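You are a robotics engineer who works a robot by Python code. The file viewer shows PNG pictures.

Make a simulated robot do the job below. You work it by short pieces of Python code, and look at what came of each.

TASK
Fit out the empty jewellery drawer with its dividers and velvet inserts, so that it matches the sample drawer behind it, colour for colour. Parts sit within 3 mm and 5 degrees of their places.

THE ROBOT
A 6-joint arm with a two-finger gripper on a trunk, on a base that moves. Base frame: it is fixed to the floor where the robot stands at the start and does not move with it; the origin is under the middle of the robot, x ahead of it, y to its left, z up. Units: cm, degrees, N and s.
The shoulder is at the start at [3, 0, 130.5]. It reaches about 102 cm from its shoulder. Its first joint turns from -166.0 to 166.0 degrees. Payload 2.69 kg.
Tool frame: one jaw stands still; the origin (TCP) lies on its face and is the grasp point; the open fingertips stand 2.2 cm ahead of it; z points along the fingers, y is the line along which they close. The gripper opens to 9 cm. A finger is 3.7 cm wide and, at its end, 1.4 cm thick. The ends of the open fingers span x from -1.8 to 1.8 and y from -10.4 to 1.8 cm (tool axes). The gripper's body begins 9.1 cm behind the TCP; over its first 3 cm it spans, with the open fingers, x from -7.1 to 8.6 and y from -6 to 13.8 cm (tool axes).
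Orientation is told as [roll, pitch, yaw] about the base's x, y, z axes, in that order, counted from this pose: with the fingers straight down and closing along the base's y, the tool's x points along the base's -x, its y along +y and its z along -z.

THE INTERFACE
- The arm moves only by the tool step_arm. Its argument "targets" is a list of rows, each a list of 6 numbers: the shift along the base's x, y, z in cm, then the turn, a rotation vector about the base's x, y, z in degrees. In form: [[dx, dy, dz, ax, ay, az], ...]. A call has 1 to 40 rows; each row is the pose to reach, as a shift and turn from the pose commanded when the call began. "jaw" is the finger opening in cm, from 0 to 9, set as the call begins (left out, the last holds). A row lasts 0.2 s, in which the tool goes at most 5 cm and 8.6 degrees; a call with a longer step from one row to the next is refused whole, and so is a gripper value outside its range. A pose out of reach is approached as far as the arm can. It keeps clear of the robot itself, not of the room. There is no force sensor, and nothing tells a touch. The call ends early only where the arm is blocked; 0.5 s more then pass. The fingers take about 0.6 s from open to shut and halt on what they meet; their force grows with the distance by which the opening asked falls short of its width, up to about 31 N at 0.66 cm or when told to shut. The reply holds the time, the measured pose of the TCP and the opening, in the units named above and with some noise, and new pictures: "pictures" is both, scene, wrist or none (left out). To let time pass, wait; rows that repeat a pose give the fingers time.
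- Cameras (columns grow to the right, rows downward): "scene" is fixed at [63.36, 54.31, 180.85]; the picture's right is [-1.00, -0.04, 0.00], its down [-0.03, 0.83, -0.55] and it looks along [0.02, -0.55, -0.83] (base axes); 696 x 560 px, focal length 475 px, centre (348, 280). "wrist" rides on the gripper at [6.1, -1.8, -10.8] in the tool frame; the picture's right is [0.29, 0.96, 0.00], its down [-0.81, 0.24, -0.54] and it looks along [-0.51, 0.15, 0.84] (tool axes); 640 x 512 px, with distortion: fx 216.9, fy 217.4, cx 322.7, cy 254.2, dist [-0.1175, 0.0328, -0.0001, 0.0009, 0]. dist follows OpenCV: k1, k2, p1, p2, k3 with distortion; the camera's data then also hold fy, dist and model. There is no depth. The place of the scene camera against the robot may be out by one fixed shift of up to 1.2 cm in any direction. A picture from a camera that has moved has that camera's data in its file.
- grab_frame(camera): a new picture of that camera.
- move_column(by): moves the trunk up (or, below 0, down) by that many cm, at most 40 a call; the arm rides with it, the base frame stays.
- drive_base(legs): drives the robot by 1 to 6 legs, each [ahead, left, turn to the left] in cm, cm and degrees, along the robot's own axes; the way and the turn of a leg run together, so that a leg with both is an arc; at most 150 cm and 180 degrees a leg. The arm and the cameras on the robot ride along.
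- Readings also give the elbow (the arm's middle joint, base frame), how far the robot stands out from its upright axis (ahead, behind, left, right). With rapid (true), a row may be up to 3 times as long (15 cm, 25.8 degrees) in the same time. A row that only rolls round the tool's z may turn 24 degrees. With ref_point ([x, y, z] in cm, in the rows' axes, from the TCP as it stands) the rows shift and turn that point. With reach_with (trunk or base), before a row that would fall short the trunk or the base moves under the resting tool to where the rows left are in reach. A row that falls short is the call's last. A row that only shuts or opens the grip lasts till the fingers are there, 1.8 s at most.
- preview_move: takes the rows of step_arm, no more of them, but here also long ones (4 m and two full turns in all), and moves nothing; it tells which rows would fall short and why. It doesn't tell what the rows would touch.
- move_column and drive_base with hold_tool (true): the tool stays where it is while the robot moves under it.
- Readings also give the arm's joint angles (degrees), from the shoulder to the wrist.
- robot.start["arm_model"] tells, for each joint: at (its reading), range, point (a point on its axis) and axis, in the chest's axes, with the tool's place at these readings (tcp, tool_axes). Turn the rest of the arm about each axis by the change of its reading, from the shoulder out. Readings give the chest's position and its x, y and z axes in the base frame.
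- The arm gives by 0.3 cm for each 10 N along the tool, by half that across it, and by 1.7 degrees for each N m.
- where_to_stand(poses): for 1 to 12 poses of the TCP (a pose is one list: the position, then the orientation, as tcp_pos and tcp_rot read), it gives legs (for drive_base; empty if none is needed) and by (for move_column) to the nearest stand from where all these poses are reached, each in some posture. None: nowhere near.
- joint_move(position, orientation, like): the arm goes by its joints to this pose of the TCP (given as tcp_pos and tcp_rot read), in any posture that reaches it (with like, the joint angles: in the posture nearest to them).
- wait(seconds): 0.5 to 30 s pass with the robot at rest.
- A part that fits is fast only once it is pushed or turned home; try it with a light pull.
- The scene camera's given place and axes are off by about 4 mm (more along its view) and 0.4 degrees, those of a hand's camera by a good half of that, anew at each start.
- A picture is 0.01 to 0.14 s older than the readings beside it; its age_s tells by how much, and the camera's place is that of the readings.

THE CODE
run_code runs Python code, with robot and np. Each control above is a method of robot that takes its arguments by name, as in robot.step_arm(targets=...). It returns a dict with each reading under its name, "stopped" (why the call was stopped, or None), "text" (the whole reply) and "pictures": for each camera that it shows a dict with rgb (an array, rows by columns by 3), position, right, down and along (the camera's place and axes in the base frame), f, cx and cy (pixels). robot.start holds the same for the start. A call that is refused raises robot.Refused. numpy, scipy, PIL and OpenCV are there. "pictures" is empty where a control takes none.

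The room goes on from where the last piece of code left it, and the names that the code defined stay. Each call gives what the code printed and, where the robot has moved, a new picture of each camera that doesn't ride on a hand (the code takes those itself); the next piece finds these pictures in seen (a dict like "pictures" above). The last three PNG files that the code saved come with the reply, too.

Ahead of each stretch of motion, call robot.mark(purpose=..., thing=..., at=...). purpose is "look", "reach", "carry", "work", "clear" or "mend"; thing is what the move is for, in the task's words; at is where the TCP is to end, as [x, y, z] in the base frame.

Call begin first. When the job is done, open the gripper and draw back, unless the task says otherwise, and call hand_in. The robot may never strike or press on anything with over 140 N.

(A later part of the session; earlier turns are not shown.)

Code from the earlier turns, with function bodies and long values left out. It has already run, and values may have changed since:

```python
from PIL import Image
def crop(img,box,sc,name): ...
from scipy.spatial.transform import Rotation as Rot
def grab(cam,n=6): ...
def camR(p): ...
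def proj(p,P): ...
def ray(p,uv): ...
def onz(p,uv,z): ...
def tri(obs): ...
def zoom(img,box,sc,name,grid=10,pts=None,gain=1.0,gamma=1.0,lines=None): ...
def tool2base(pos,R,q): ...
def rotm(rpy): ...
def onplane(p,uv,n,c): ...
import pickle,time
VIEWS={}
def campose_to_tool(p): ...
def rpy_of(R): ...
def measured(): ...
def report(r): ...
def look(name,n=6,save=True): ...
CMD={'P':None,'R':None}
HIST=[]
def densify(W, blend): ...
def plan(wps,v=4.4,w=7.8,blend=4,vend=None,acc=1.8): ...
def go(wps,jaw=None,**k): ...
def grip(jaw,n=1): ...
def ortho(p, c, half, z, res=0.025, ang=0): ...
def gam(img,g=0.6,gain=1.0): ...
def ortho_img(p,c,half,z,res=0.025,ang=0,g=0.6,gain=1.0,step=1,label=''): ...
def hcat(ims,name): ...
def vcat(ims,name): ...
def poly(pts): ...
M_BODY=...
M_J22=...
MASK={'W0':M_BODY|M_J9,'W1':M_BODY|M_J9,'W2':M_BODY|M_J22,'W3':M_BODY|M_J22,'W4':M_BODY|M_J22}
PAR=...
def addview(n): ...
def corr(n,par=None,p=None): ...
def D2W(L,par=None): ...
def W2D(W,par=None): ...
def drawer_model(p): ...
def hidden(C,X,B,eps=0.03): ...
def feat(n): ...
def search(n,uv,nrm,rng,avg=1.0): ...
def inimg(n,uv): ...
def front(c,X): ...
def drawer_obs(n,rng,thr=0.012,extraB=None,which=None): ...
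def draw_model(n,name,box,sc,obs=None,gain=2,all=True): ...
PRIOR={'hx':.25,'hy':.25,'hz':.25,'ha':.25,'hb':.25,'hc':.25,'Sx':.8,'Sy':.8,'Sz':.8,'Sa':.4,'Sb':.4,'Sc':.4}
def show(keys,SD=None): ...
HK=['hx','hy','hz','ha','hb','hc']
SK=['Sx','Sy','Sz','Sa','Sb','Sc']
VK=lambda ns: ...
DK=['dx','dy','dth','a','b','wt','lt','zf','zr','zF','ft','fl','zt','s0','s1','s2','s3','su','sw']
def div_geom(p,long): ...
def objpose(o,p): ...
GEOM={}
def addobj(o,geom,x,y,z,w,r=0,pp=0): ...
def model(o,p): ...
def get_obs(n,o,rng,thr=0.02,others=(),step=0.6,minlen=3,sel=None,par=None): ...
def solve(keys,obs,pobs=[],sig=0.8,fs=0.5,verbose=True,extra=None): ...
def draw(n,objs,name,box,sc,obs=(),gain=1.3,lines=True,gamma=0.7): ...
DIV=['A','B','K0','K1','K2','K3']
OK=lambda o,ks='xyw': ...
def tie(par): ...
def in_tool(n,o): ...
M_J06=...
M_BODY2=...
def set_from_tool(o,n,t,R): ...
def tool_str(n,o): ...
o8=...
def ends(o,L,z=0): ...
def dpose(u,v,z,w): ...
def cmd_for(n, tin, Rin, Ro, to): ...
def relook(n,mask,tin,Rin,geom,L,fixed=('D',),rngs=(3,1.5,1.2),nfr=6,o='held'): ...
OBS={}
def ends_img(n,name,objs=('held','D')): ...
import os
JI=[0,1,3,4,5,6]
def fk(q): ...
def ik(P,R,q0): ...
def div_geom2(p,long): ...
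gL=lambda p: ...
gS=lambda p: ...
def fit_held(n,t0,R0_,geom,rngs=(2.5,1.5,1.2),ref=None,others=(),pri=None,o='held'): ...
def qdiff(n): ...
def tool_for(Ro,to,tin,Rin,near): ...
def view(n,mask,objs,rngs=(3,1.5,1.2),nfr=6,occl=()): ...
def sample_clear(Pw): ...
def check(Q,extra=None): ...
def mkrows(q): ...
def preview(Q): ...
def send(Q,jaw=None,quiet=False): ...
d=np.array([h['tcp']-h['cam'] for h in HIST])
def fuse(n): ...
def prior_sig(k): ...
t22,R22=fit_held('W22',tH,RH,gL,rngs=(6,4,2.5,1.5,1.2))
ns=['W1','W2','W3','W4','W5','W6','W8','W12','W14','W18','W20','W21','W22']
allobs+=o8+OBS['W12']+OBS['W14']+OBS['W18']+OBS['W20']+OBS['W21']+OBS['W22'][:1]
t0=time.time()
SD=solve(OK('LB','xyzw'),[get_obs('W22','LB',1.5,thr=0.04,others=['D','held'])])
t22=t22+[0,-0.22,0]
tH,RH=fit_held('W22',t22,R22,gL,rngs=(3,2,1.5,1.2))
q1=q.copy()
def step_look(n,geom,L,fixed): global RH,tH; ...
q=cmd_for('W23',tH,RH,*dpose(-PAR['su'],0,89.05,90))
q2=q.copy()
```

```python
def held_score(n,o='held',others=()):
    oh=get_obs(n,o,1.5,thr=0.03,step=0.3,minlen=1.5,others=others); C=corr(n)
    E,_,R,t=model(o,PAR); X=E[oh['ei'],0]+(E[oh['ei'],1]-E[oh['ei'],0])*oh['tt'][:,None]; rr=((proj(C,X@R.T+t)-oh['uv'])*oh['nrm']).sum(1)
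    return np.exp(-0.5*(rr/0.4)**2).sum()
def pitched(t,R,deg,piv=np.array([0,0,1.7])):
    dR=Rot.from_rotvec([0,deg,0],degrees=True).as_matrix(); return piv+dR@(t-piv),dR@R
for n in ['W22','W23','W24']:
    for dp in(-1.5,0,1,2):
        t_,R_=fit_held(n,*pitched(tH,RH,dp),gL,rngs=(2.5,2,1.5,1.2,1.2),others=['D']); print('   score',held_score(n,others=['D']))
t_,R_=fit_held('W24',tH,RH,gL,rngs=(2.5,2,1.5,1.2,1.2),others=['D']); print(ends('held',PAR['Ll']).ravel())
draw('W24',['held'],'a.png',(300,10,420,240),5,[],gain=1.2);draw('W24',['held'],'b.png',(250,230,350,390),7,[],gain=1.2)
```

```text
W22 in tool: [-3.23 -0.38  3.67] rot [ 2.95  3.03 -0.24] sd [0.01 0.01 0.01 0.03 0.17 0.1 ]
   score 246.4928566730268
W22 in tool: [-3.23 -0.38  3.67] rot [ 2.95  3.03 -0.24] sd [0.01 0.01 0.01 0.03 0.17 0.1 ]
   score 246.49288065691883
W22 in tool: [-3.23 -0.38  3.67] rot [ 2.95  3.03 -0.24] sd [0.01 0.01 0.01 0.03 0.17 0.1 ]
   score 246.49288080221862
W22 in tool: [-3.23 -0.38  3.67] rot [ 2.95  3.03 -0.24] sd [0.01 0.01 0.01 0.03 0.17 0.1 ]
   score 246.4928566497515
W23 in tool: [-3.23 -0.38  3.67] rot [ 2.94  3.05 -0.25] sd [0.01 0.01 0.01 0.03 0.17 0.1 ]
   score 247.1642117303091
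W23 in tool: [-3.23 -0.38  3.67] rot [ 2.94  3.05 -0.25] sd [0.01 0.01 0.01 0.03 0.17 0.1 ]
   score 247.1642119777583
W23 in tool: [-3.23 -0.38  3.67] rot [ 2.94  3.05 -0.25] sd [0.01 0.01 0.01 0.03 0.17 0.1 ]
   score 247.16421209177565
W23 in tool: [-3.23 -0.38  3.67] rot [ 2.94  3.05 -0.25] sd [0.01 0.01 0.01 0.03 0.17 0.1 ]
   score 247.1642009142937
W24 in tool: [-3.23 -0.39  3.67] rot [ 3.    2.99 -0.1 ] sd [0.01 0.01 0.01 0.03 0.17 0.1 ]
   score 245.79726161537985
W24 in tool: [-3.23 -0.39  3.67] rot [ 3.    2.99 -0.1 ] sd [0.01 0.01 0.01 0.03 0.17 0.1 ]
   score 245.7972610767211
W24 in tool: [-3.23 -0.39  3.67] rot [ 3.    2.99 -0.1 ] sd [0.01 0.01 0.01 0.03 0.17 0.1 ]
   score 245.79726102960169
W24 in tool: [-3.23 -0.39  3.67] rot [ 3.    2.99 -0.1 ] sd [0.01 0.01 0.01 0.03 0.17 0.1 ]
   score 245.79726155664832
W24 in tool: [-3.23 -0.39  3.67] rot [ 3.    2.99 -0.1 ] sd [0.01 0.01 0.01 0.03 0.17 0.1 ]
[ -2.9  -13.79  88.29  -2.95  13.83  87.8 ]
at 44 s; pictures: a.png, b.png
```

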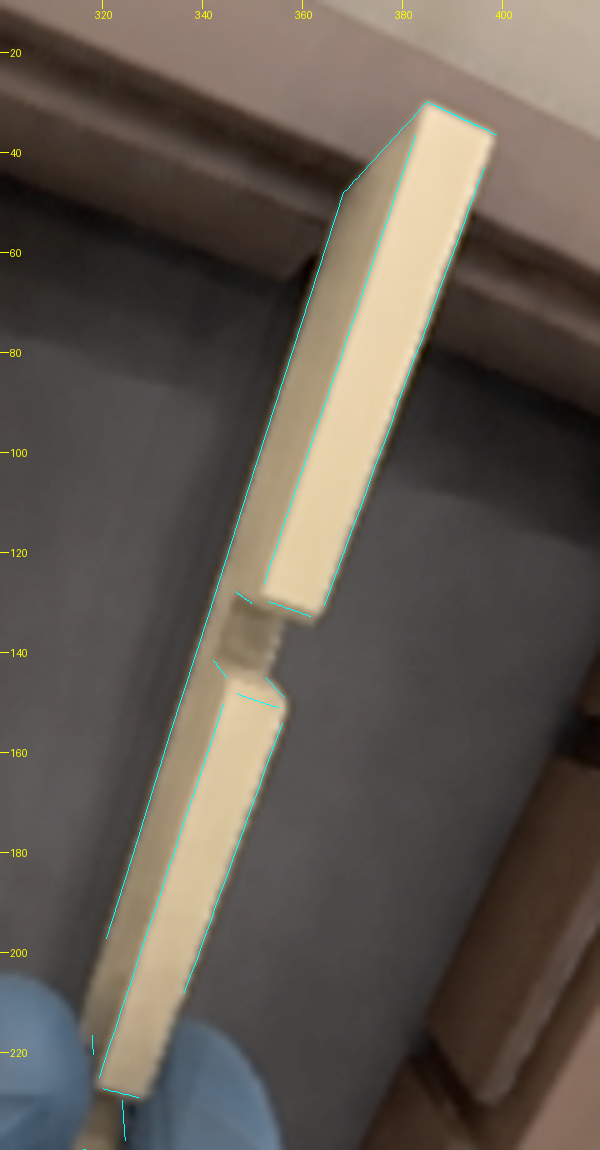

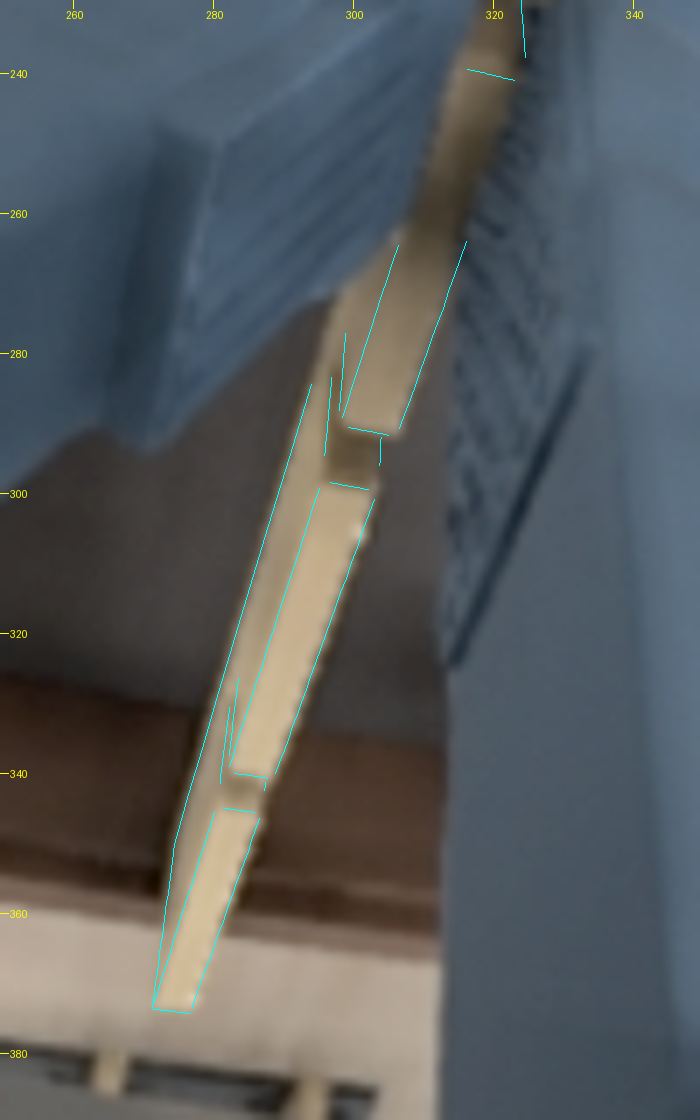

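```python
tH,RH=t_,R_
q=cmd_for('W24',tH,RH,*dpose(-PAR['su'],0,87.6,90)); print(q)
Q=np.array([q-[0,0,dz,0,0,0] for dz in (0,0.7,1.4,2.0,2.35,2.55)])
r=send(Q)
e=step_look('W25',gL,PAR['Ll'],('D','LB'))
zoom(VIEWS['W25']['rgb'],(120,0,520,400),3,'a.png',gamma=0.6,gain=1.5)
```

```text
[ 57.58 -12.62  91.16   3.08  -2.6   87.95]
t 44.9 n 6 cmd [ 57.58 -12.62  88.61   3.08  -2.6   87.95] | read-cmd [-0.05  0.29  0.26 -0.42 -0.39  0.02] grip 0.59 trunk -7.4
{'W25D': (240, 0.2), 'W25LB': (103, 0.14)}
W25 tool [ 57.45 -12.31  88.89] [ 2.88 -3.   87.95] held resid 0.25 295
W25 in tool: [-3.24 -0.4   3.66] rot [2.88 2.85 0.03] sd [0.01 0.01 0.01 0.03 0.2  0.09]
  ENDS [ -2.99 -13.84  85.36  -2.95  13.78  85.43]  top [ -2.99 -13.85  88.33  -2.95  13.78  88.4 ]
  err [-0.13  0.3   0.29 -0.2  -0.4  -0.  ]
at 45 s; pictures: scene, a.png
```

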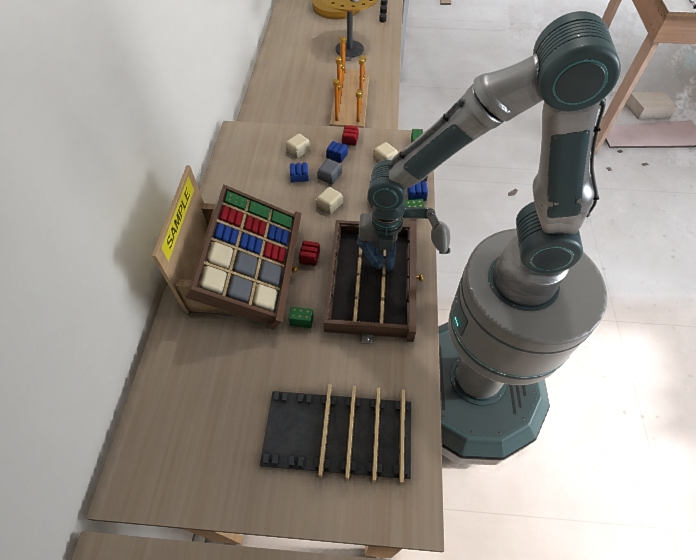

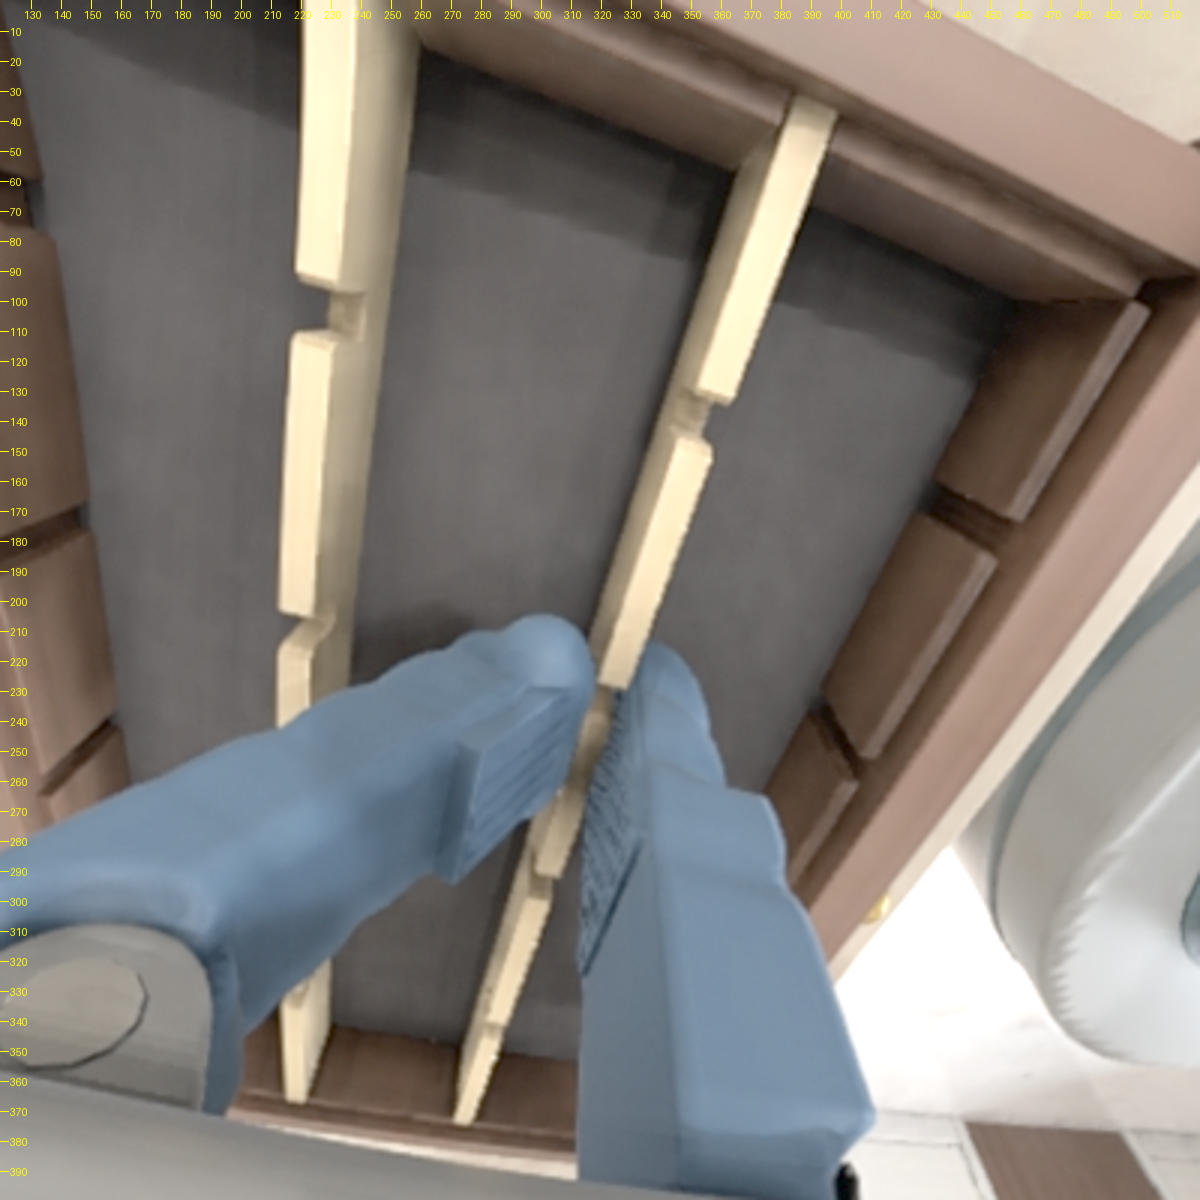

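```python
addobj('LA',gL,*D2W([-PAR['su'],0,PAR['zf']+0.04])[0],90+PAR['dth'])
def gS(p):
    E,B=div_geom(p,False); t=p['th']/2; H=p['H']; L=p['Ls']/2
    return np.vstack([E,np.array([((x,-t*0.7,H),(x,t*0.7,H)) for x in(-L,L) for rep in range(3)])]),B
for o in ['K0','K1','K2','K3']: GEOM[o]=gS
RIN_P=Rot.from_rotvec([2.8,0,0.0],degrees=True).as_matrix()@np.diag([1,-1,-1])
RIN_N=Rot.from_rotvec([2.8,0,0.0],degrees=True).as_matrix()@np.diag([-1,1,-1])
tinS=np.array([0,-0.39,3.25])
def release_and_reach(K,remaining,thing,name):
    g,Rt=tool_for(*objpose(K,PAR),tinS,RIN_N,88)
    q=np.r_[CMD['P'],CMD['rpy']]; q[2]+=0.3
    robot.mark(purpose='clear',thing=thing,at=[float(q[0]),float(q[1]),93.0])
    send(np.array([q]),jaw=1.8)
    robot.mark(purpose='reach',thing='short divider',at=[float(x) for x in g[:3]])
    pre=g.copy(); pre[:3]+=Rt[:,1]*0.4+[0.1,-0.25,3.6]
    a=q.copy(); a[:3]+=rotm(q[3:])[:,1]*0.3+[0,0,0.6]
    b=a.copy(); b[2]=94.3
    c=pre.copy(); c[2]=94.3; c[1]-=2
    Q=plan([a,b,c,pre],blend=[0.3,2.6,2]); assert check(Q)>2.5
    send(Q)
    ob=view(name,M_BODY|M_J22,remaining,rngs=(4,2.5,1.5,1.2))
    draw(name,remaining,'a.png',(0,0,640,400),2,ob)
release_and_reach('K3',['K0','K1','K2','K3'],'second long divider','W26')
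```

```text
t 45.7 n 1 cmd [ 57.58 -12.62  88.91   3.08  -2.6   87.95] | read-cmd [-0.24  0.32 -0.03  0.31  0.16 -0.18] grip 1.81 trunk -7.4
t 49.5 n 13 cmd [53.5  28.09 92.    2.8   0.   87.97] | read-cmd [ 0.16  0.26 -0.15  0.07 -0.16  0.23] grip 1.81 trunk -7.4
{'W26K0': (66, 0.23), 'W26K1': (63, 0.18), 'W26K2': (50, 0.26), 'W26K3': (101, 0.13)}
W26 tool [53.72 28.36 91.94] [ 2.96 -0.18 88.18] err [ 0.22  0.27 -0.07  0.16 -0.18  0.21]
at 49 s; pictures: scene, a.png
```

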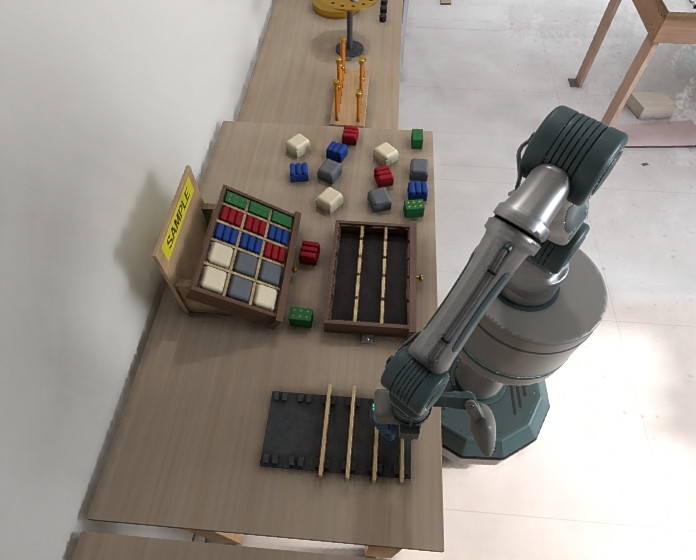

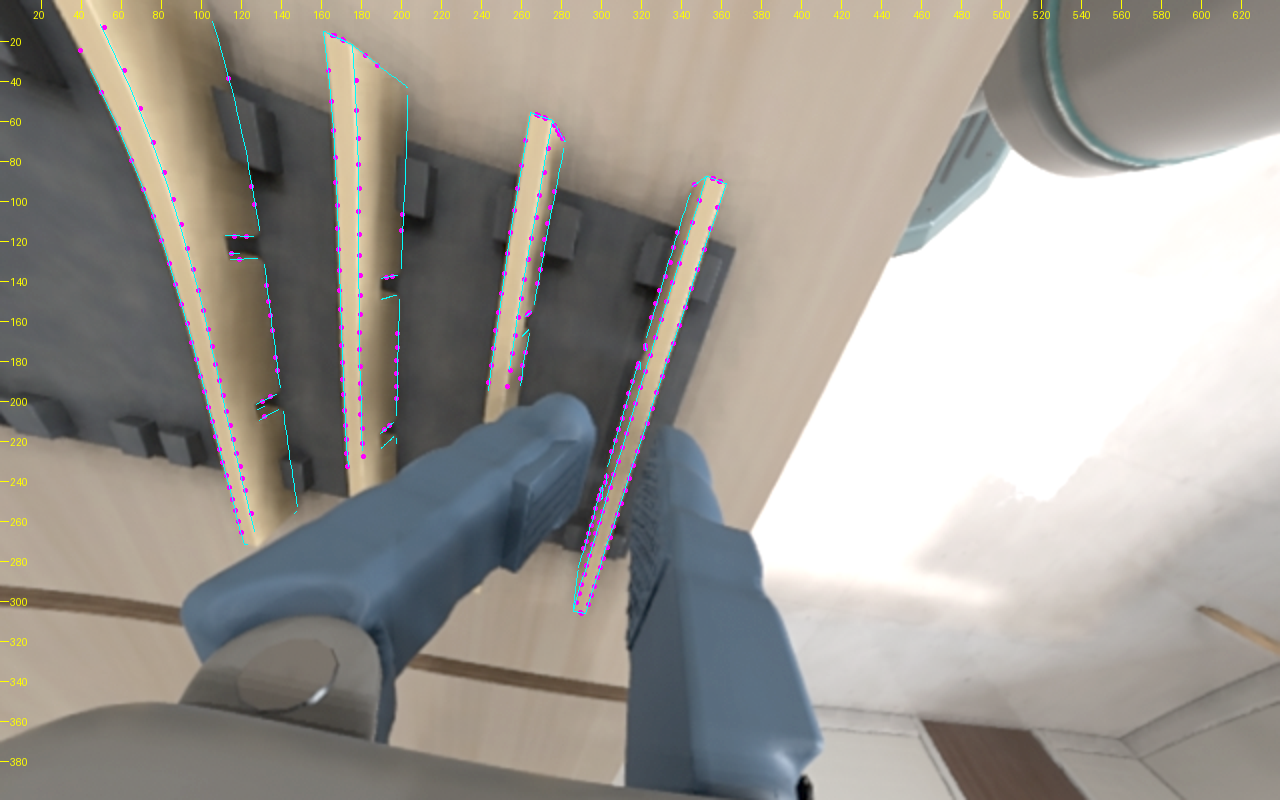

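```python
def fit_held2(n,t0,R0_,geom,others=(),dps=(0,-2,2)):
    best=None
    import io,contextlib
    for dp in dps:
        with contextlib.redirect_stdout(io.StringIO()):
            t_,R_=fit_held(n,*pitched(t0,R0_,dp),geom,rngs=(3.5,2.5,2,1.5,1.2,1.2),others=others)
        s=held_score(n,others=others)
        if best is None or s>best[0]: best=(s,t_,R_)
    set_from_tool('held',n,best[1],best[2]); print(n,tool_str(n,'held'),'score',round(best[0])); return best[1],best[2]
def grasp_short(K,vn,rest,gn):
    global tH,RH
    q=cmd_for(vn,tinS,RIN_N,*objpose(K,PAR))
    a=q.copy(); a[2]+=1.6; a[:3]+=rotm(q[3:])[:,1]*0.25
    go([a,q],blend=0.7,v=2.2); r=grip(0)
    if rest: view(gn,M_BODY2|M_J06,rest)
    else: look(gn,6,save=False); MASK[gn]=M_BODY2|M_J06; addview(gn)
    tH,RH=fit_held2(gn,tinS,RIN_N,gS,dps=(0,)); show(OK('held','xyzwrp')); show(OK(K,'xyzwrp'))
    assert 0.5<r['grip_width']<0.7
def carry_short(si,ERR):
    h,Rt=tool_for(*dpose(0,PAR['s%d'%si],89.9,0),tH,RH,-2); h=h-ERR
    q=np.r_[CMD['P'],CMD['rpy']]; a=q.copy(); a[2]=95.2; b=h.copy(); b[2]=95.2; b[1]+=1
    Q=plan([a,b,h],blend=[3.5,1.5]); held=np.array([[l,0,0] for l in np.linspace(-8.8,8.8,7)])@RH.T+tH
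    pv=preview(Q); assert check(Q,held)>2.5 and 'every' in pv,(pv,check(Q,held))
    robot.mark(purpose='carry',thing='short divider',at=[float(h[0]),float(h[1]),88.7])
    send(Q)
def step_look(n,geom,L,fixed,rngs=(3,1.5,1.2),dps=(0,)):
    global tH,RH
    ob=relook(n,M_BODY2|M_J06,tH,RH,geom,None,fixed=fixed,rngs=rngs)
    tH,RH=fit_held2(n,tH,RH,geom,others=fixed,dps=dps); e=ends('held',L); print('  ENDS',e.ravel(),' top',ends('held',L,PAR['H']).ravel())
    C=corr(n); print('  err',np.r_[C['toolP'],rpy_of(C['toolR'])]-HIST[-1]['cmd'])
    return e
grasp_short('K3','W26',['K0','K1','K2'],'W27')
carry_short(0,np.array([-0.15,0.3,0,0,0,0]))
FIX=('D','LA','LB')
e=step_look('W28',gS,PAR['Ls'],FIX,rngs=(5,3,1.5,1.2),dps=(0,-2,2))
draw('W28',['held',*FIX],'a.png',(0,0,640,400),2,[],gain=2,gamma=0.6)
```

```text
t 50.5 n 3 cmd [53.59 28.05 88.45  2.64  0.18 87.76] | read-cmd [-0.07  0.19 -0.18  0.22  0.24 -0.09] grip 1.81 trunk -7.4
t 51.0 n 1 cmd [53.59 28.05 88.45  2.64  0.18 87.76] | read-cmd [ 0.15  0.1  -0.27 -0.38  0.24  0.06] grip 0.63 trunk -7.4
{'W27K0': (50, 0.27), 'W27K1': (52, 0.21), 'W27K2': (51, 0.19)}
W27 tool [53.71 28.21 88.28] [ 2.42  0.34 87.82] err [ 0.12  0.16 -0.17 -0.22  0.16  0.06]
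W27 in tool: [-0.15 -0.39  3.16] rot [ 3.06 -0.76 -0.19] score 137
heldx=53.965 heldy=28.332 heldz=85.105 heldw=87.999 heldr=-0.641 heldp=-0.418
K3x=54.033 K3y=28.315 K3z=85.118 K3w=87.970 K3r=0.000 K3p=0.000
t 55.2 n 16 cmd [ 60.48 -18.75  93.08   3.06   0.76  -2.09] | read-cmd [-0.14  0.4   0.13 -0.09  0.21 -0.04] grip 0.6 trunk -7.4
{'W28D': (369, 0.23), 'W28LA': (179, 0.14), 'W28LB': (103, 0.19)}
W28 tool [ 60.37 -18.36  93.2 ] [ 3.04  1.07 -2.1 ] held resid 0.34 159
W28 in tool: [-0.13 -0.35  3.18] rot [ 2.07 -0.86  0.02] score 141
  ENDS [-8.81 -9.55 90.04  8.81 -9.62 89.98]  top [-8.8  -9.6  93.01  8.82 -9.67 92.94]
  err [-0.11  0.39  0.12 -0.02  0.3  -0.01]
at 55 s; pictures: scene, a.png
```

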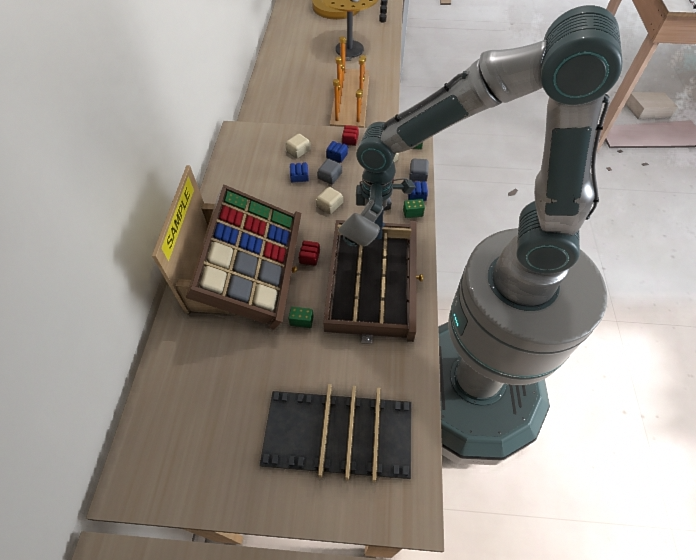

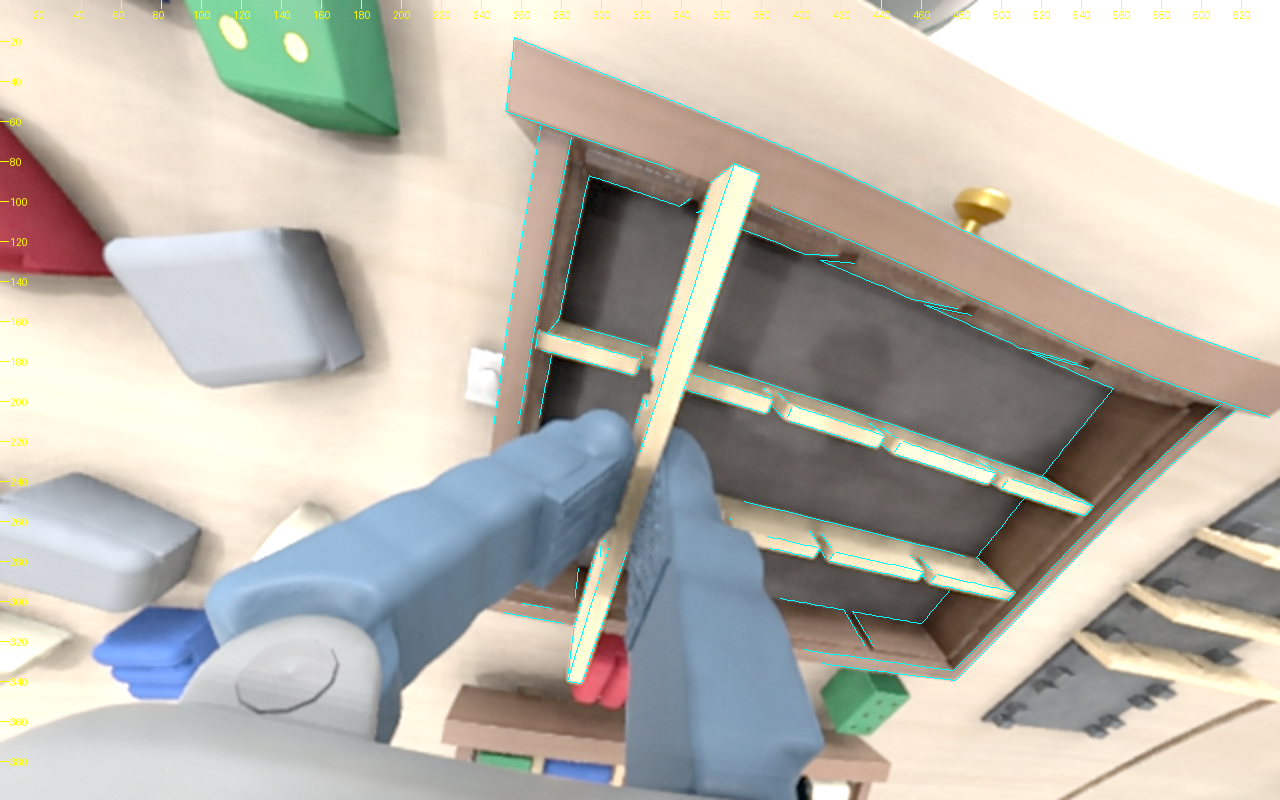

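```python
def lower_to(n,v,z0,z1,u=0,w=0):
    q=cmd_for(n,tH,RH,*dpose(u,v,z1,w)); q1=q.copy(); q1[2]+=z0-z1
    return send(np.array([q1,q]))
lower_to('W28',PAR['s0'],89.85,89.52)
e=step_look('W29',gS,PAR['Ls'],FIX)
```

```text
t 55.9 n 2 cmd [ 60.47 -18.82  92.59   2.08   0.55  -1.87] | read-cmd [-0.18  0.2   0.05  0.11 -0.08 -0.19] grip 0.6 trunk -7.4
{'W29D': (356, 0.22), 'W29LA': (170, 0.14), 'W29LB': (106, 0.19)}
W29 tool [ 60.36 -18.64  92.68] [ 2.2   0.57 -2.06] held resid 0.11 161
W29 in tool: [-0.13 -0.35  3.17] rot [ 2.03 -0.82  0.02] score 144
  ENDS [-8.79 -9.88 89.46  8.84 -9.94 89.53]  top [-8.8  -9.89 92.43  8.82 -9.95 92.5 ]
  err [-0.11  0.19  0.09  0.12  0.01 -0.2 ]
at 56 s; pictures: scene
```

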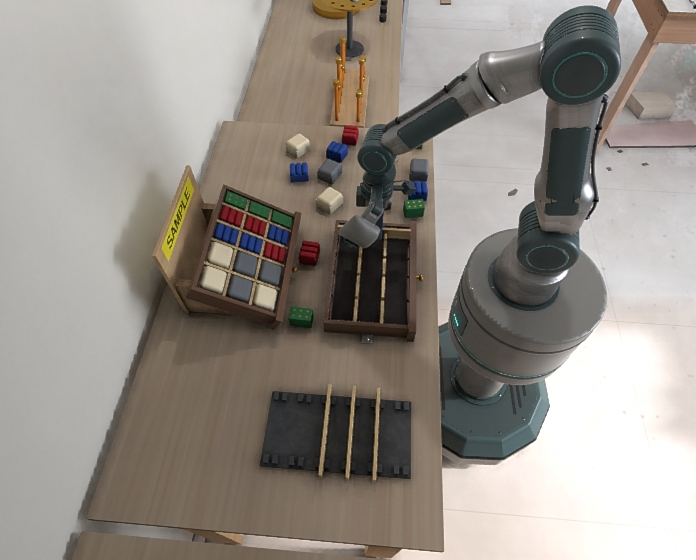

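```python
def hidx(n):
    P,R=campose_to_tool(VIEWS[n]); 
    d=[np.linalg.norm((h['cam'][:3]+h['tcp'][:3])/2-P) if VIEWS[n].get('fused') else np.linalg.norm(h['cam'][:3]-P) for h in HIST]; return int(np.argmin(d))
# refit the older views in the new calibration
for n in ['W13','W15','W16','W17','W19']:
    PAR[n+'_x']-=0.2
    for rng in(3,1.5,1.2): solve(VK([n]),[get_obs(n,'D',rng,thr=0.012,others=['LB'])],verbose=False)
free=['W12','W13','W14','W20','W22','W23','W24','W26','W28','W29']
idx={n:hidx(n) for n in free[1:]}; print(idx,len(HIST))
i0=idx['W13']
via={idx['W20']:[(-6,-15,2.46,0,0,0),(-0.8,-2,2.46,0,0,0)],idx['W22']:[(4,14,4,0,0,-50),(0,1,2.5,0,0,0)],idx['W26']:[(2,-20,2.3,0,0,0),(0,-2,2.3,0,0,0)],idx['W28']:[(-3,20,2.1,0,0,40),(0,1,2.1,0,0,0)]}
def ikfast(x,q0):
    q=np.array(q0,float); P=x[:3]; R=rotm(x[3:])
    for it in range(20):
        p,r=fk(q); e=np.r_[P-p,Rot.from_matrix(R@r.T).as_rotvec(degrees=True)]
        if np.abs(e).max()<1e-4: break
        dq=np.linalg.solve(jac(q),e); q[JI]+=dq*min(1,30/np.abs(dq).max())
    return q
def jac(q):
    p,r=fk(q); J=np.zeros((6,6))
    for k,j in enumerate(JI):
        qq=q.copy(); qq[j]+=0.01; p2,r2=fk(qq); J[:,k]=np.r_[p2-p,Rot.from_matrix(r2@r.T).as_rotvec(degrees=True)]/0.01
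    return J
SEQ=[]  # (hist index, list of joint vectors)
for i in range(i0,len(HIST)):
    h=HIST[i]; pts=[h['cmd']+np.array(v) for v in via.get(i,[])]+[h['cmd']]
    SEQ.append((i,[ikfast(x,h['j']) for x in pts]))
def poseerr(n,i):
    C=corr(n); c=HIST[i]['cmd']; return np.r_[C['toolP']-c[:3],Rot.from_matrix(C['toolR']@rotm(c[3:]).T).as_rotvec(degrees=True)]
prev=None
for i,qs in SEQ:
    nm=[n for n in idx if idx[n]==i]
    last=qs[-1]-(qs[-2] if len(qs)>1 else prev) if (prev is not None or len(qs)>1) else np.zeros(7); prev=qs[-1]
    if nm:
        e=poseerr(nm[0],i); print(nm[0],'err',e,'joint err',np.linalg.solve(jac(qs[-1]),e-np.array([-0.15,0.27,0,0,0,0])),'last dq',last[JI])
```

```text
{'W13': 11, 'W14': 12, 'W20': 19, 'W22': 22, 'W23': 23, 'W24': 24, 'W26': 27, 'W28': 30, 'W29': 31} 32
W13 err [-0.34  0.03  0.02 -0.09 -0.08 -0.23] joint err [ 0.23 -0.32  0.4  -0.14 -0.16  0.09] last dq [0. 0. 0. 0. 0. 0.]
W14 err [-0.39  0.03 -0.04 -0.18 -0.22 -0.1 ] joint err [ 0.17 -0.37  0.61 -0.3  -0.43  0.13] last dq [-0.09  0.26 -0.25  0.21  0.24 -0.43]
W20 err [-0.29  0.34 -0.15 -0.08 -0.12 -0.16] joint err [-0.16 -0.1   0.44 -0.16 -0.38  0.38] last dq [-0.93  4.32 -4.31 -0.03  0.02  0.94]
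W22 err [-0.2   0.29  0.02  0.07  0.1   0.13] joint err [ 0.02 -0.03  0.    0.08  0.12 -0.2 ] last dq [ 1.55  2.42  1.8  -0.14 -4.22 -1.46]
W23 err [-0.11  0.31  0.03  0.14  0.27 -0.1 ] joint err [ 0.02  0.16 -0.25  0.17  0.37 -0.04] last dq [ 1.04 -0.74  1.95  1.76 -2.36 -2.05]
W24 err [-0.09  0.35 -0.05  0.38 -0.09 -0.05] joint err [ 0.13  0.09 -0.01  0.55 -0.14 -0.49] last dq [ 0.29  0.7   0.74  0.54 -1.57 -0.88]
W26 err [ 0.22  0.27 -0.07  0.19  0.16  0.21] joint err [ 0.43  0.3  -0.37  0.28  0.04 -0.82] last dq [-1.46  3.59 -1.5   0.13 -2.14  1.29]
W28 err [-0.11  0.39  0.12 -0.    0.31 -0.01] joint err [-0.24  0.04 -0.29 -0.12  0.53  0.36] last dq [ 1.45  2.21  1.16  0.16 -3.29 -1.72]
W29 err [-0.11  0.19  0.09  0.12  0.01 -0.2 ] joint err [ 0.18 -0.01 -0.16  0.15  0.21 -0.08] last dq [-0.46  0.28  0.56 -1.21 -1.26  1.03]
at 56 s; pictures: none, as the robot has not moved
```

```python
q=cmd_for('W29',tH,RH,*dpose(-0.01,PAR['s0'],88.65,0)); q[3:5]=CMD['rpy'][:2]; q1=q.copy(); q1[2]+=0.6
send(np.array([q1,q]))
e=step_look('W30',gS,PAR['Ls'],FIX)
def ends_img2(n,name):
    zoom(VIEWS[n]['rgb'],(290,50,420,230),5,'_1.png',gamma=0.6,gain=1.3); zoom(VIEWS[n]['rgb'],(250,250,330,360),8,'_2.png',gamma=0.6,gain=1.3)
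    a,b=Image.open('_1.png').copy(),Image.open('_2.png').copy(); os.remove('_1.png'); os.remove('_2.png'); hcat([a,b],name)
ends_img2('W30','a.png')
```

```text
t 56.7 n 2 cmd [ 60.45 -18.62  91.74   2.08   0.55  -1.68] | read-cmd [-0.18  0.12  0.13  0.03  0.06  0.13] grip 0.6 trunk -7.4
{'W30D': (363, 0.21), 'W30LA': (175, 0.12), 'W30LB': (98, 0.2)}
W30 tool [ 60.32 -18.45  91.86] [ 2.19  0.66 -1.58] held resid 0.12 167
W30 in tool: [-0.13 -0.35  3.16] rot [ 2.01 -0.69  0.01] score 146
  ENDS [-8.83 -9.77 88.69  8.79 -9.68 88.7 ]  top [-8.83 -9.78 91.65  8.79 -9.69 91.67]
  err [-0.13  0.17  0.12  0.11  0.11  0.09]
at 57 s; pictures: scene, a.png
```

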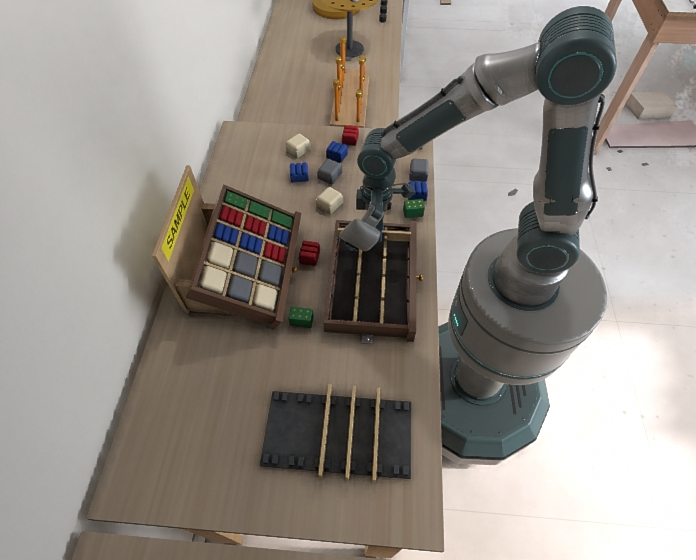

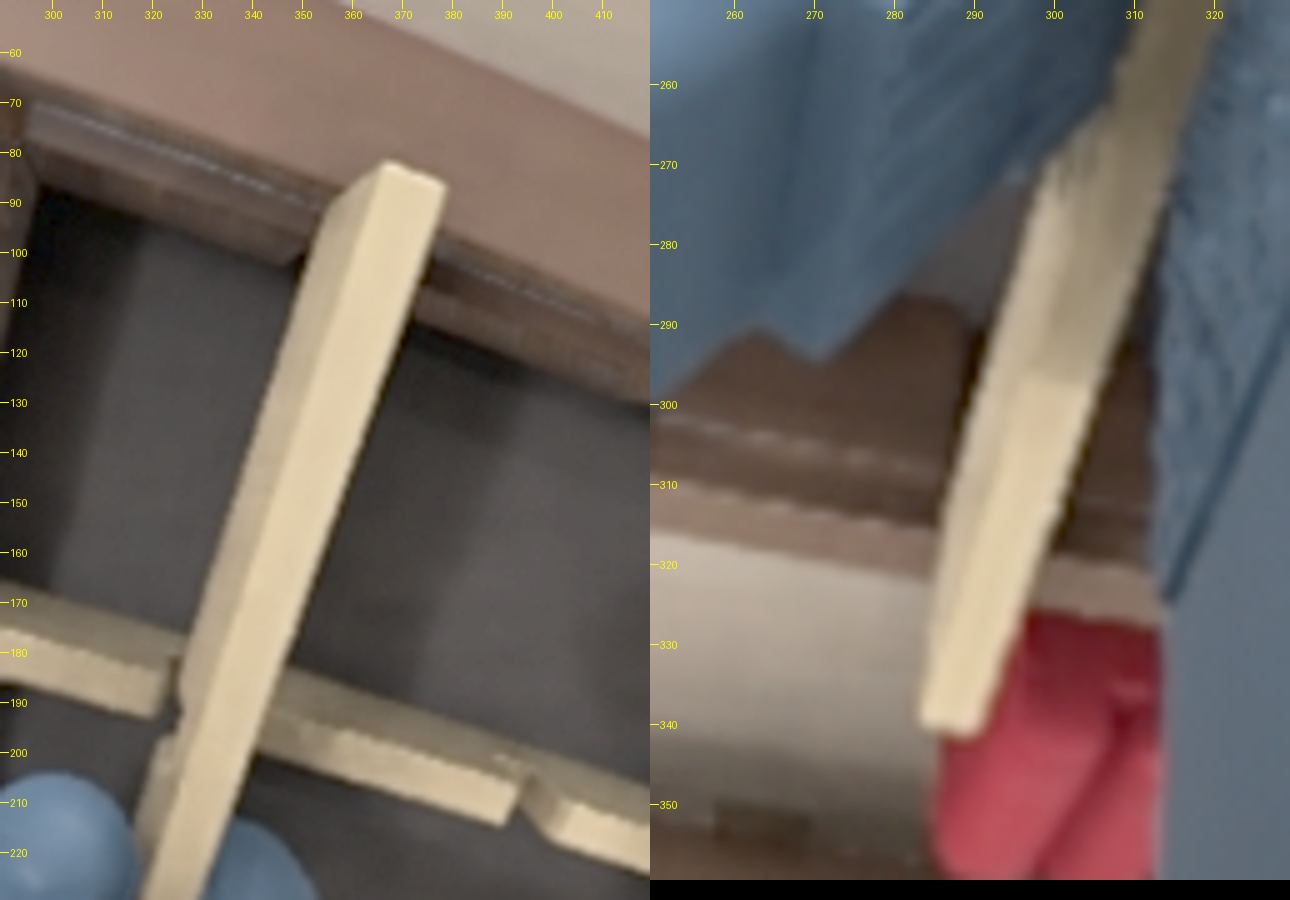

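```python
q=np.r_[CMD['P'],CMD['rpy']]; q[5]-=0.15; q[1]+=0.01; q1=q.copy(); q1[2]-=0.25; q[2]-=0.6
send(np.array([q1,q]))
e=step_look('W31',gS,PAR['Ls'],FIX)
```

```text
t 57.5 n 2 cmd [ 60.45 -18.61  91.14   2.08   0.55  -1.83] | read-cmd [-0.17  0.26 -0.03  0.13  0.06  0.12] grip 0.6 trunk -7.4
{'W31D': (354, 0.24), 'W31LA': (172, 0.14), 'W31LB': (102, 0.16)}
W31 tool [ 60.41 -18.45  91.21] [ 2.21  0.61 -1.7 ] held resid 0.15 166
W31 in tool: [-0.13 -0.35  3.17] rot [ 1.95 -0.74  0.11] score 148
  ENDS [-8.75 -9.74 88.    8.88 -9.71 88.04]  top [-8.75 -9.75 90.97  8.87 -9.72 91.01]
  err [-0.05  0.15  0.06  0.13  0.06  0.13]
at 57 s; pictures: scene
```

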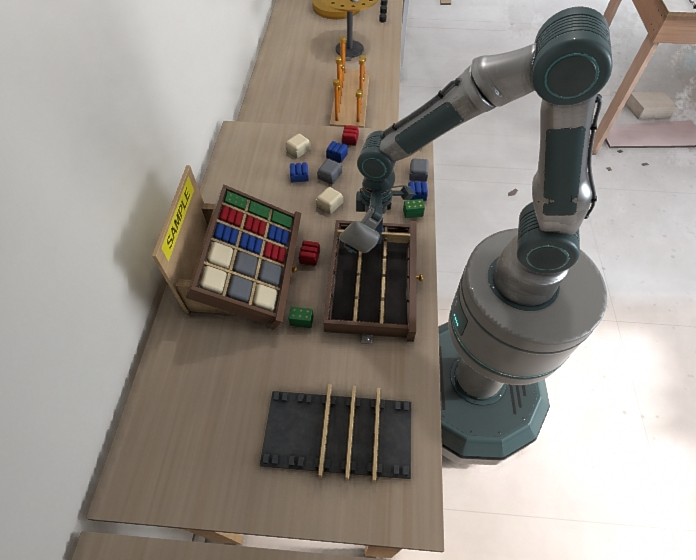

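```python
def slide_home(n,v,names):
    q=cmd_for(n,tH,RH,*dpose(0,v,87.6,0)); q[3:]=CMD['rpy']
    send(np.array([q-[0,0,dz,0,0,0] for dz in(0,0.6,1.15)]))
    e=step_look(names[0],gS,PAR['Ls'],FIX)
    if e[:,2].max()<86.7:
        dz=e[:,2].mean()-PAR['zf']; q=np.r_[CMD['P'],CMD['rpy']]
        robot.mark(purpose='work',thing='short divider',at=[float(q[0]),float(q[1]),float(q[2]-dz)])
        send(np.array([q-[0,0,d,0,0,0] for d in(dz*0.55,dz,dz+0.27)]))
        e=step_look(names[1],gS,PAR['Ls'],FIX)
        zoom(VIEWS[names[1]]['rgb'],(160,0,560,400),3,'a.png',gamma=0.6,gain=1.3)
    return e
e=slide_home('W31',PAR['s0'],['W32','W33'])
```

```text
t 58.5 n 3 cmd [ 60.39 -18.58  89.57   2.08   0.55  -1.83] | read-cmd [-0.07  0.19  0.05 -0.04  0.12  0.11] grip 0.6 trunk -7.4
{'W32D': (335, 0.2), 'W32LA': (180, 0.24), 'W32LB': (105, 0.19)}
W32 tool [ 60.39 -18.45  89.63] [ 2.24  0.48 -1.75] held resid 0.11 150
W32 in tool: [-0.13 -0.34  3.19] rot [ 1.92 -0.88  0.12] score 138
  ENDS [-8.75 -9.72 86.37  8.87 -9.71 86.49]  top [-8.78 -9.74 89.34  8.85 -9.73 89.46]
  err [-0.    0.13  0.07  0.16 -0.08  0.08]
t 59.3 n 3 cmd [ 60.39 -18.58  88.24   2.08   0.55  -1.83] | read-cmd [-0.16  0.2   0.24 -0.11  0.15 -0.01] grip 0.6 trunk -7.4
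{'W33D': (328, 0.18), 'W33LA': (179, 0.17), 'W33LB': (115, 0.29)}
W33 tool [ 60.29 -18.41  88.57] [ 2.08  0.54 -1.86] held resid 0.16 130
W33 in tool: [-0.14 -0.35  3.16] rot [ 1.97 -0.71  0.12] score 134
  ENDS [-8.85 -9.68 85.37  8.78 -9.7  85.42]  top [-8.85 -9.68 88.34  8.77 -9.71 88.39]
  err [-0.1   0.17  0.33  0.   -0.01 -0.03]
at 59 s; pictures: scene, a.png
```

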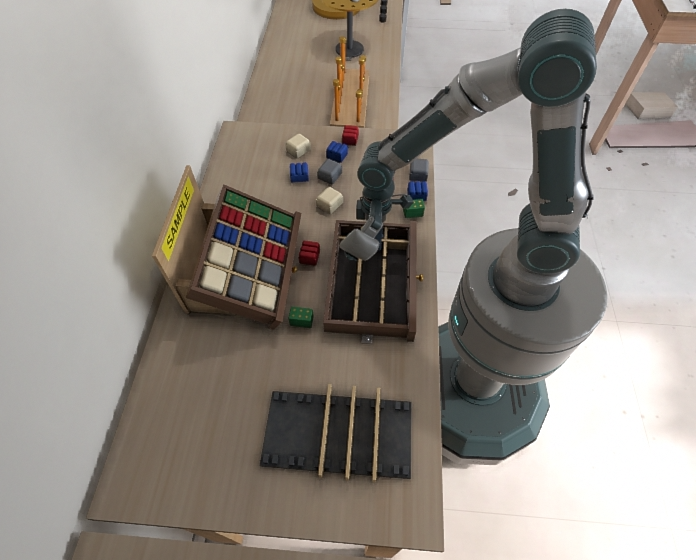

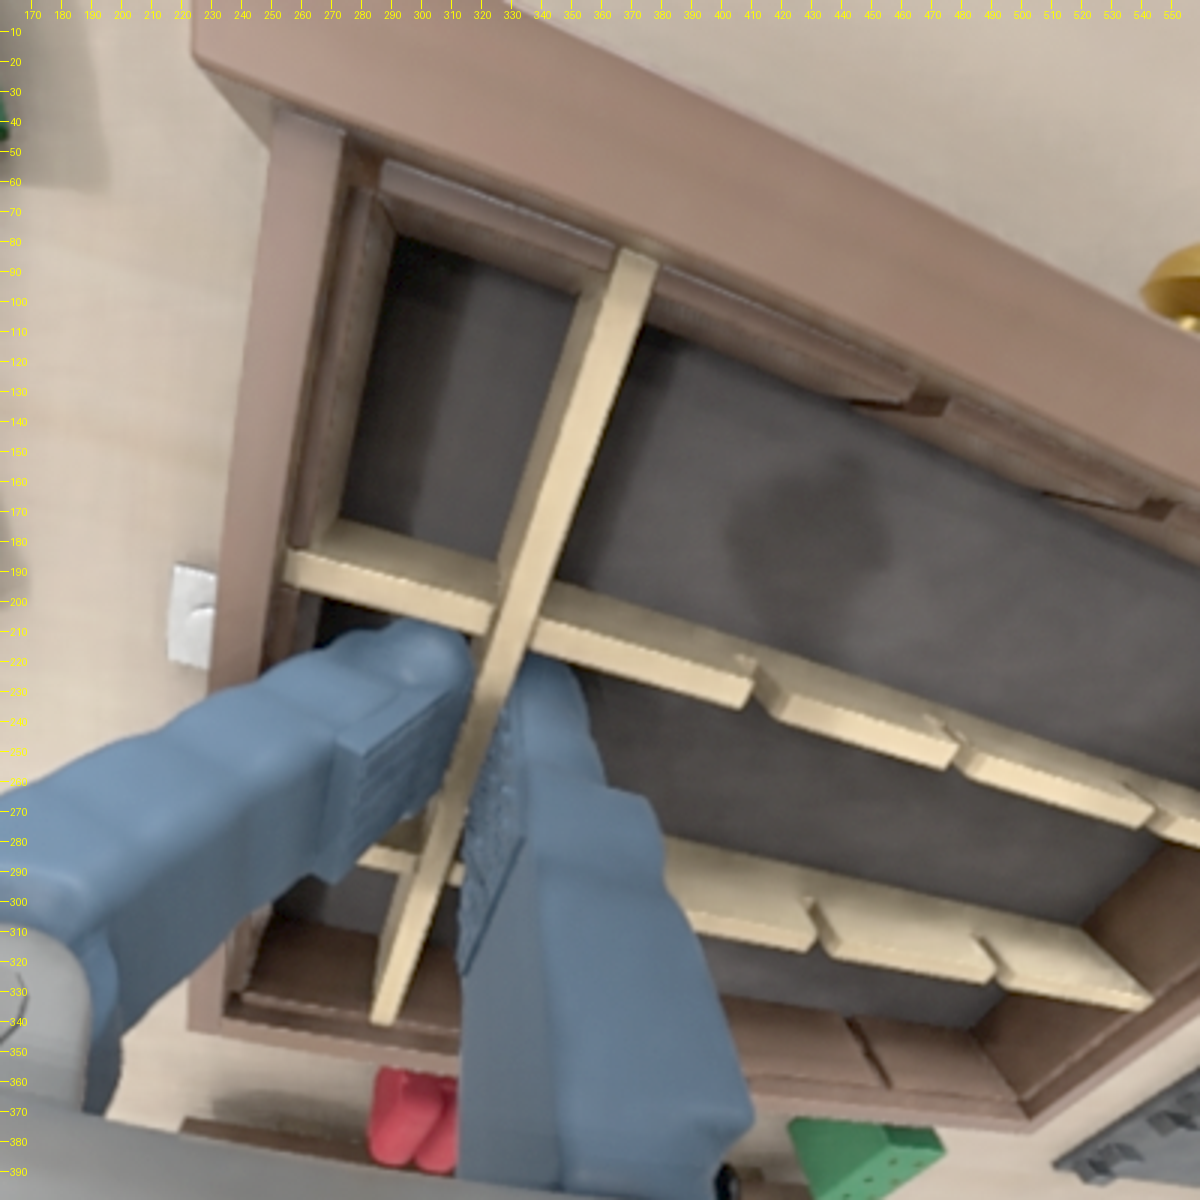

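```python
addobj('P0',gS,*D2W([0,PAR['s0'],PAR['zf']+0.02])[0],PAR['dth'])
RIN_N=Rot.from_rotvec([2.3,0,0.0],degrees=True).as_matrix()@np.diag([-1,1,-1]); tinS=np.array([0,-0.37,3.25])
def release_and_reach(K,remaining,thing,name,j0=1.4):
    g,Rt=tool_for(*objpose(K,PAR),tinS,RIN_N,88)
    q=np.r_[CMD['P'],CMD['rpy']]; q[2]+=0.3
    robot.mark(purpose='clear',thing=thing,at=[float(q[0]),float(q[1]),93.0])
    send(np.array([q]),jaw=j0)
    robot.mark(purpose='reach',thing='short divider',at=[float(x) for x in g[:3]])
    pre=g.copy(); pre[:3]+=Rt[:,1]*0.4+[0.0,-0.25,3.6]
    a=q.copy(); a[:3]+=rotm(q[3:])[:,1]*0.25+[0,0,0.6]
    b=a.copy(); b[2]=94.5
    c=pre.copy(); c[2]=94.3; c[1]-=2
    Q=plan([a,b,c,pre],blend=[0.3,2.4,2]); assert check(Q)>2.5
    send(Q,jaw=1.8)
    ob=view(name,M_BODY|M_J22,remaining,rngs=(4,2.5,1.5,1.2))
    draw(name,remaining,'b.png',(0,0,640,400),1,ob)
def carry_short(si,ERR):
    Rg=Rot.from_rotvec([2.1,0,0],degrees=True).as_matrix()@np.diag([-1,1,-1]); 
    pitch=Rot.from_matrix(RH@np.diag([-1,1,-1])).as_rotvec(degrees=True)[1]
    Rg=Rot.from_rotvec([2.1,pitch,0],degrees=True).as_matrix()@np.diag([-1,1,-1]); tg=tH.copy(); tg[1]=-0.35
    h,Rt=tool_for(*dpose(0,PAR['s%d'%si],89.8,0),tg,Rg,-2); h=h-ERR
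    q=np.r_[CMD['P'],CMD['rpy']]; a=q.copy(); a[2]=95.2; b=h.copy(); b[2]=95.2; b[1]+=1
    Q=plan([a,b,h],blend=[3.5,1.5]); held=np.array([[l,0,0] for l in np.linspace(-8.8,8.8,7)])@RH.T+tH
    pv=preview(Q); assert check(Q,held)>2.5 and 'every' in pv,(pv,check(Q,held))
    robot.mark(purpose='carry',thing='short divider',at=[float(h[0]),float(h[1]),88.7])
    send(Q)
release_and_reach('K2',['K0','K1','K2'],'short divider','W34')
grasp_short('K2','W34',['K0','K1'],'W35')
carry_short(1,np.array([-0.11,0.3,0.1,0,0.2,0]))
FIX=('D','LA','LB','P0')
e=step_look('W36',gS,PAR['Ls'],FIX,rngs=(5,3,1.5,1.2),dps=(0,-2,2))
draw('W36',['held',*FIX],'a.png',(0,0,640,400),2,[],gain=2,gamma=0.6)
```

```text
t 60.1 n 1 cmd [ 60.39 -18.58  88.54   2.08   0.55  -1.83] | read-cmd [-0.25  0.35 -0.02 -0.12  0.13 -0.07] grip 1.39 trunk -7.4
t 64.5 n 16 cmd [58.4  27.93 92.    2.3   0.   87.99] | read-cmd [-0.23  0.36  0.03  0.02  0.22  0.04] grip 1.82 trunk -7.4
{'W34K0': (69, 0.21), 'W34K1': (48, 0.26), 'W34K2': (98, 0.18)}
W34 tool [58.16 28.36 92.02] [ 2.42  0.15 88.  ] err [-0.24  0.43  0.02  0.12  0.15  0.01]
t 65.6 n 3 cmd [59.04 27.73 88.37  2.18 -0.15 87.98] | read-cmd [-0.3   0.2  -0.24 -0.13  0.09  0.12] grip 1.82 trunk -7.4
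t 66.4 n 1 cmd [59.04 27.73 88.37  2.18 -0.15 87.98] | read-cmd [-0.21  0.28 -0.06 -0.05  0.02  0.14] grip 0.59 trunk -7.4
{'W35K0': (56, 0.19), 'W35K1': (54, 0.21)}
W35 tool [58.76 27.99 88.29] [ 2.2  -0.11 88.13] err [-0.28  0.26 -0.08  0.03  0.04  0.14]
W35 in tool: [-0.16 -0.34  3.16] rot [ 2.27 -0.47  0.03] score 138
heldx=58.982 heldy=28.152 heldz=85.120 heldw=88.090 heldr=-0.061 heldp=-0.577
K2x=59.038 K2y=28.154 K2z=85.122 K2w=87.993 K2r=0.000 K2p=0.000
t 70.6 n 16 cmd [ 60.59 -13.46  92.87   2.1    0.27  -1.91] | read-cmd [-0.17  0.19 -0.08 -0.05  0.24  0.09] grip 0.59 trunk -7.4
{'W36D': (349, 0.24), 'W36LA': (171, 0.16), 'W36LB': (80, 0.23), 'W36P0': (56, 0.23)}
W36 tool [ 60.42 -13.29  92.82] [ 2.21  0.47 -1.85] held resid 0.27 155
W36 in tool: [-0.15 -0.35  3.15] rot [ 2.03 -0.24  0.04] score 138
  ENDS [-8.88 -4.57 89.69  8.75 -4.56 89.62]  top [-8.86 -4.58 92.66  8.76 -4.57 92.59]
  err [-0.17  0.16 -0.05  0.11  0.21  0.06]
at 71 s; pictures: scene, b.png, a.png
```

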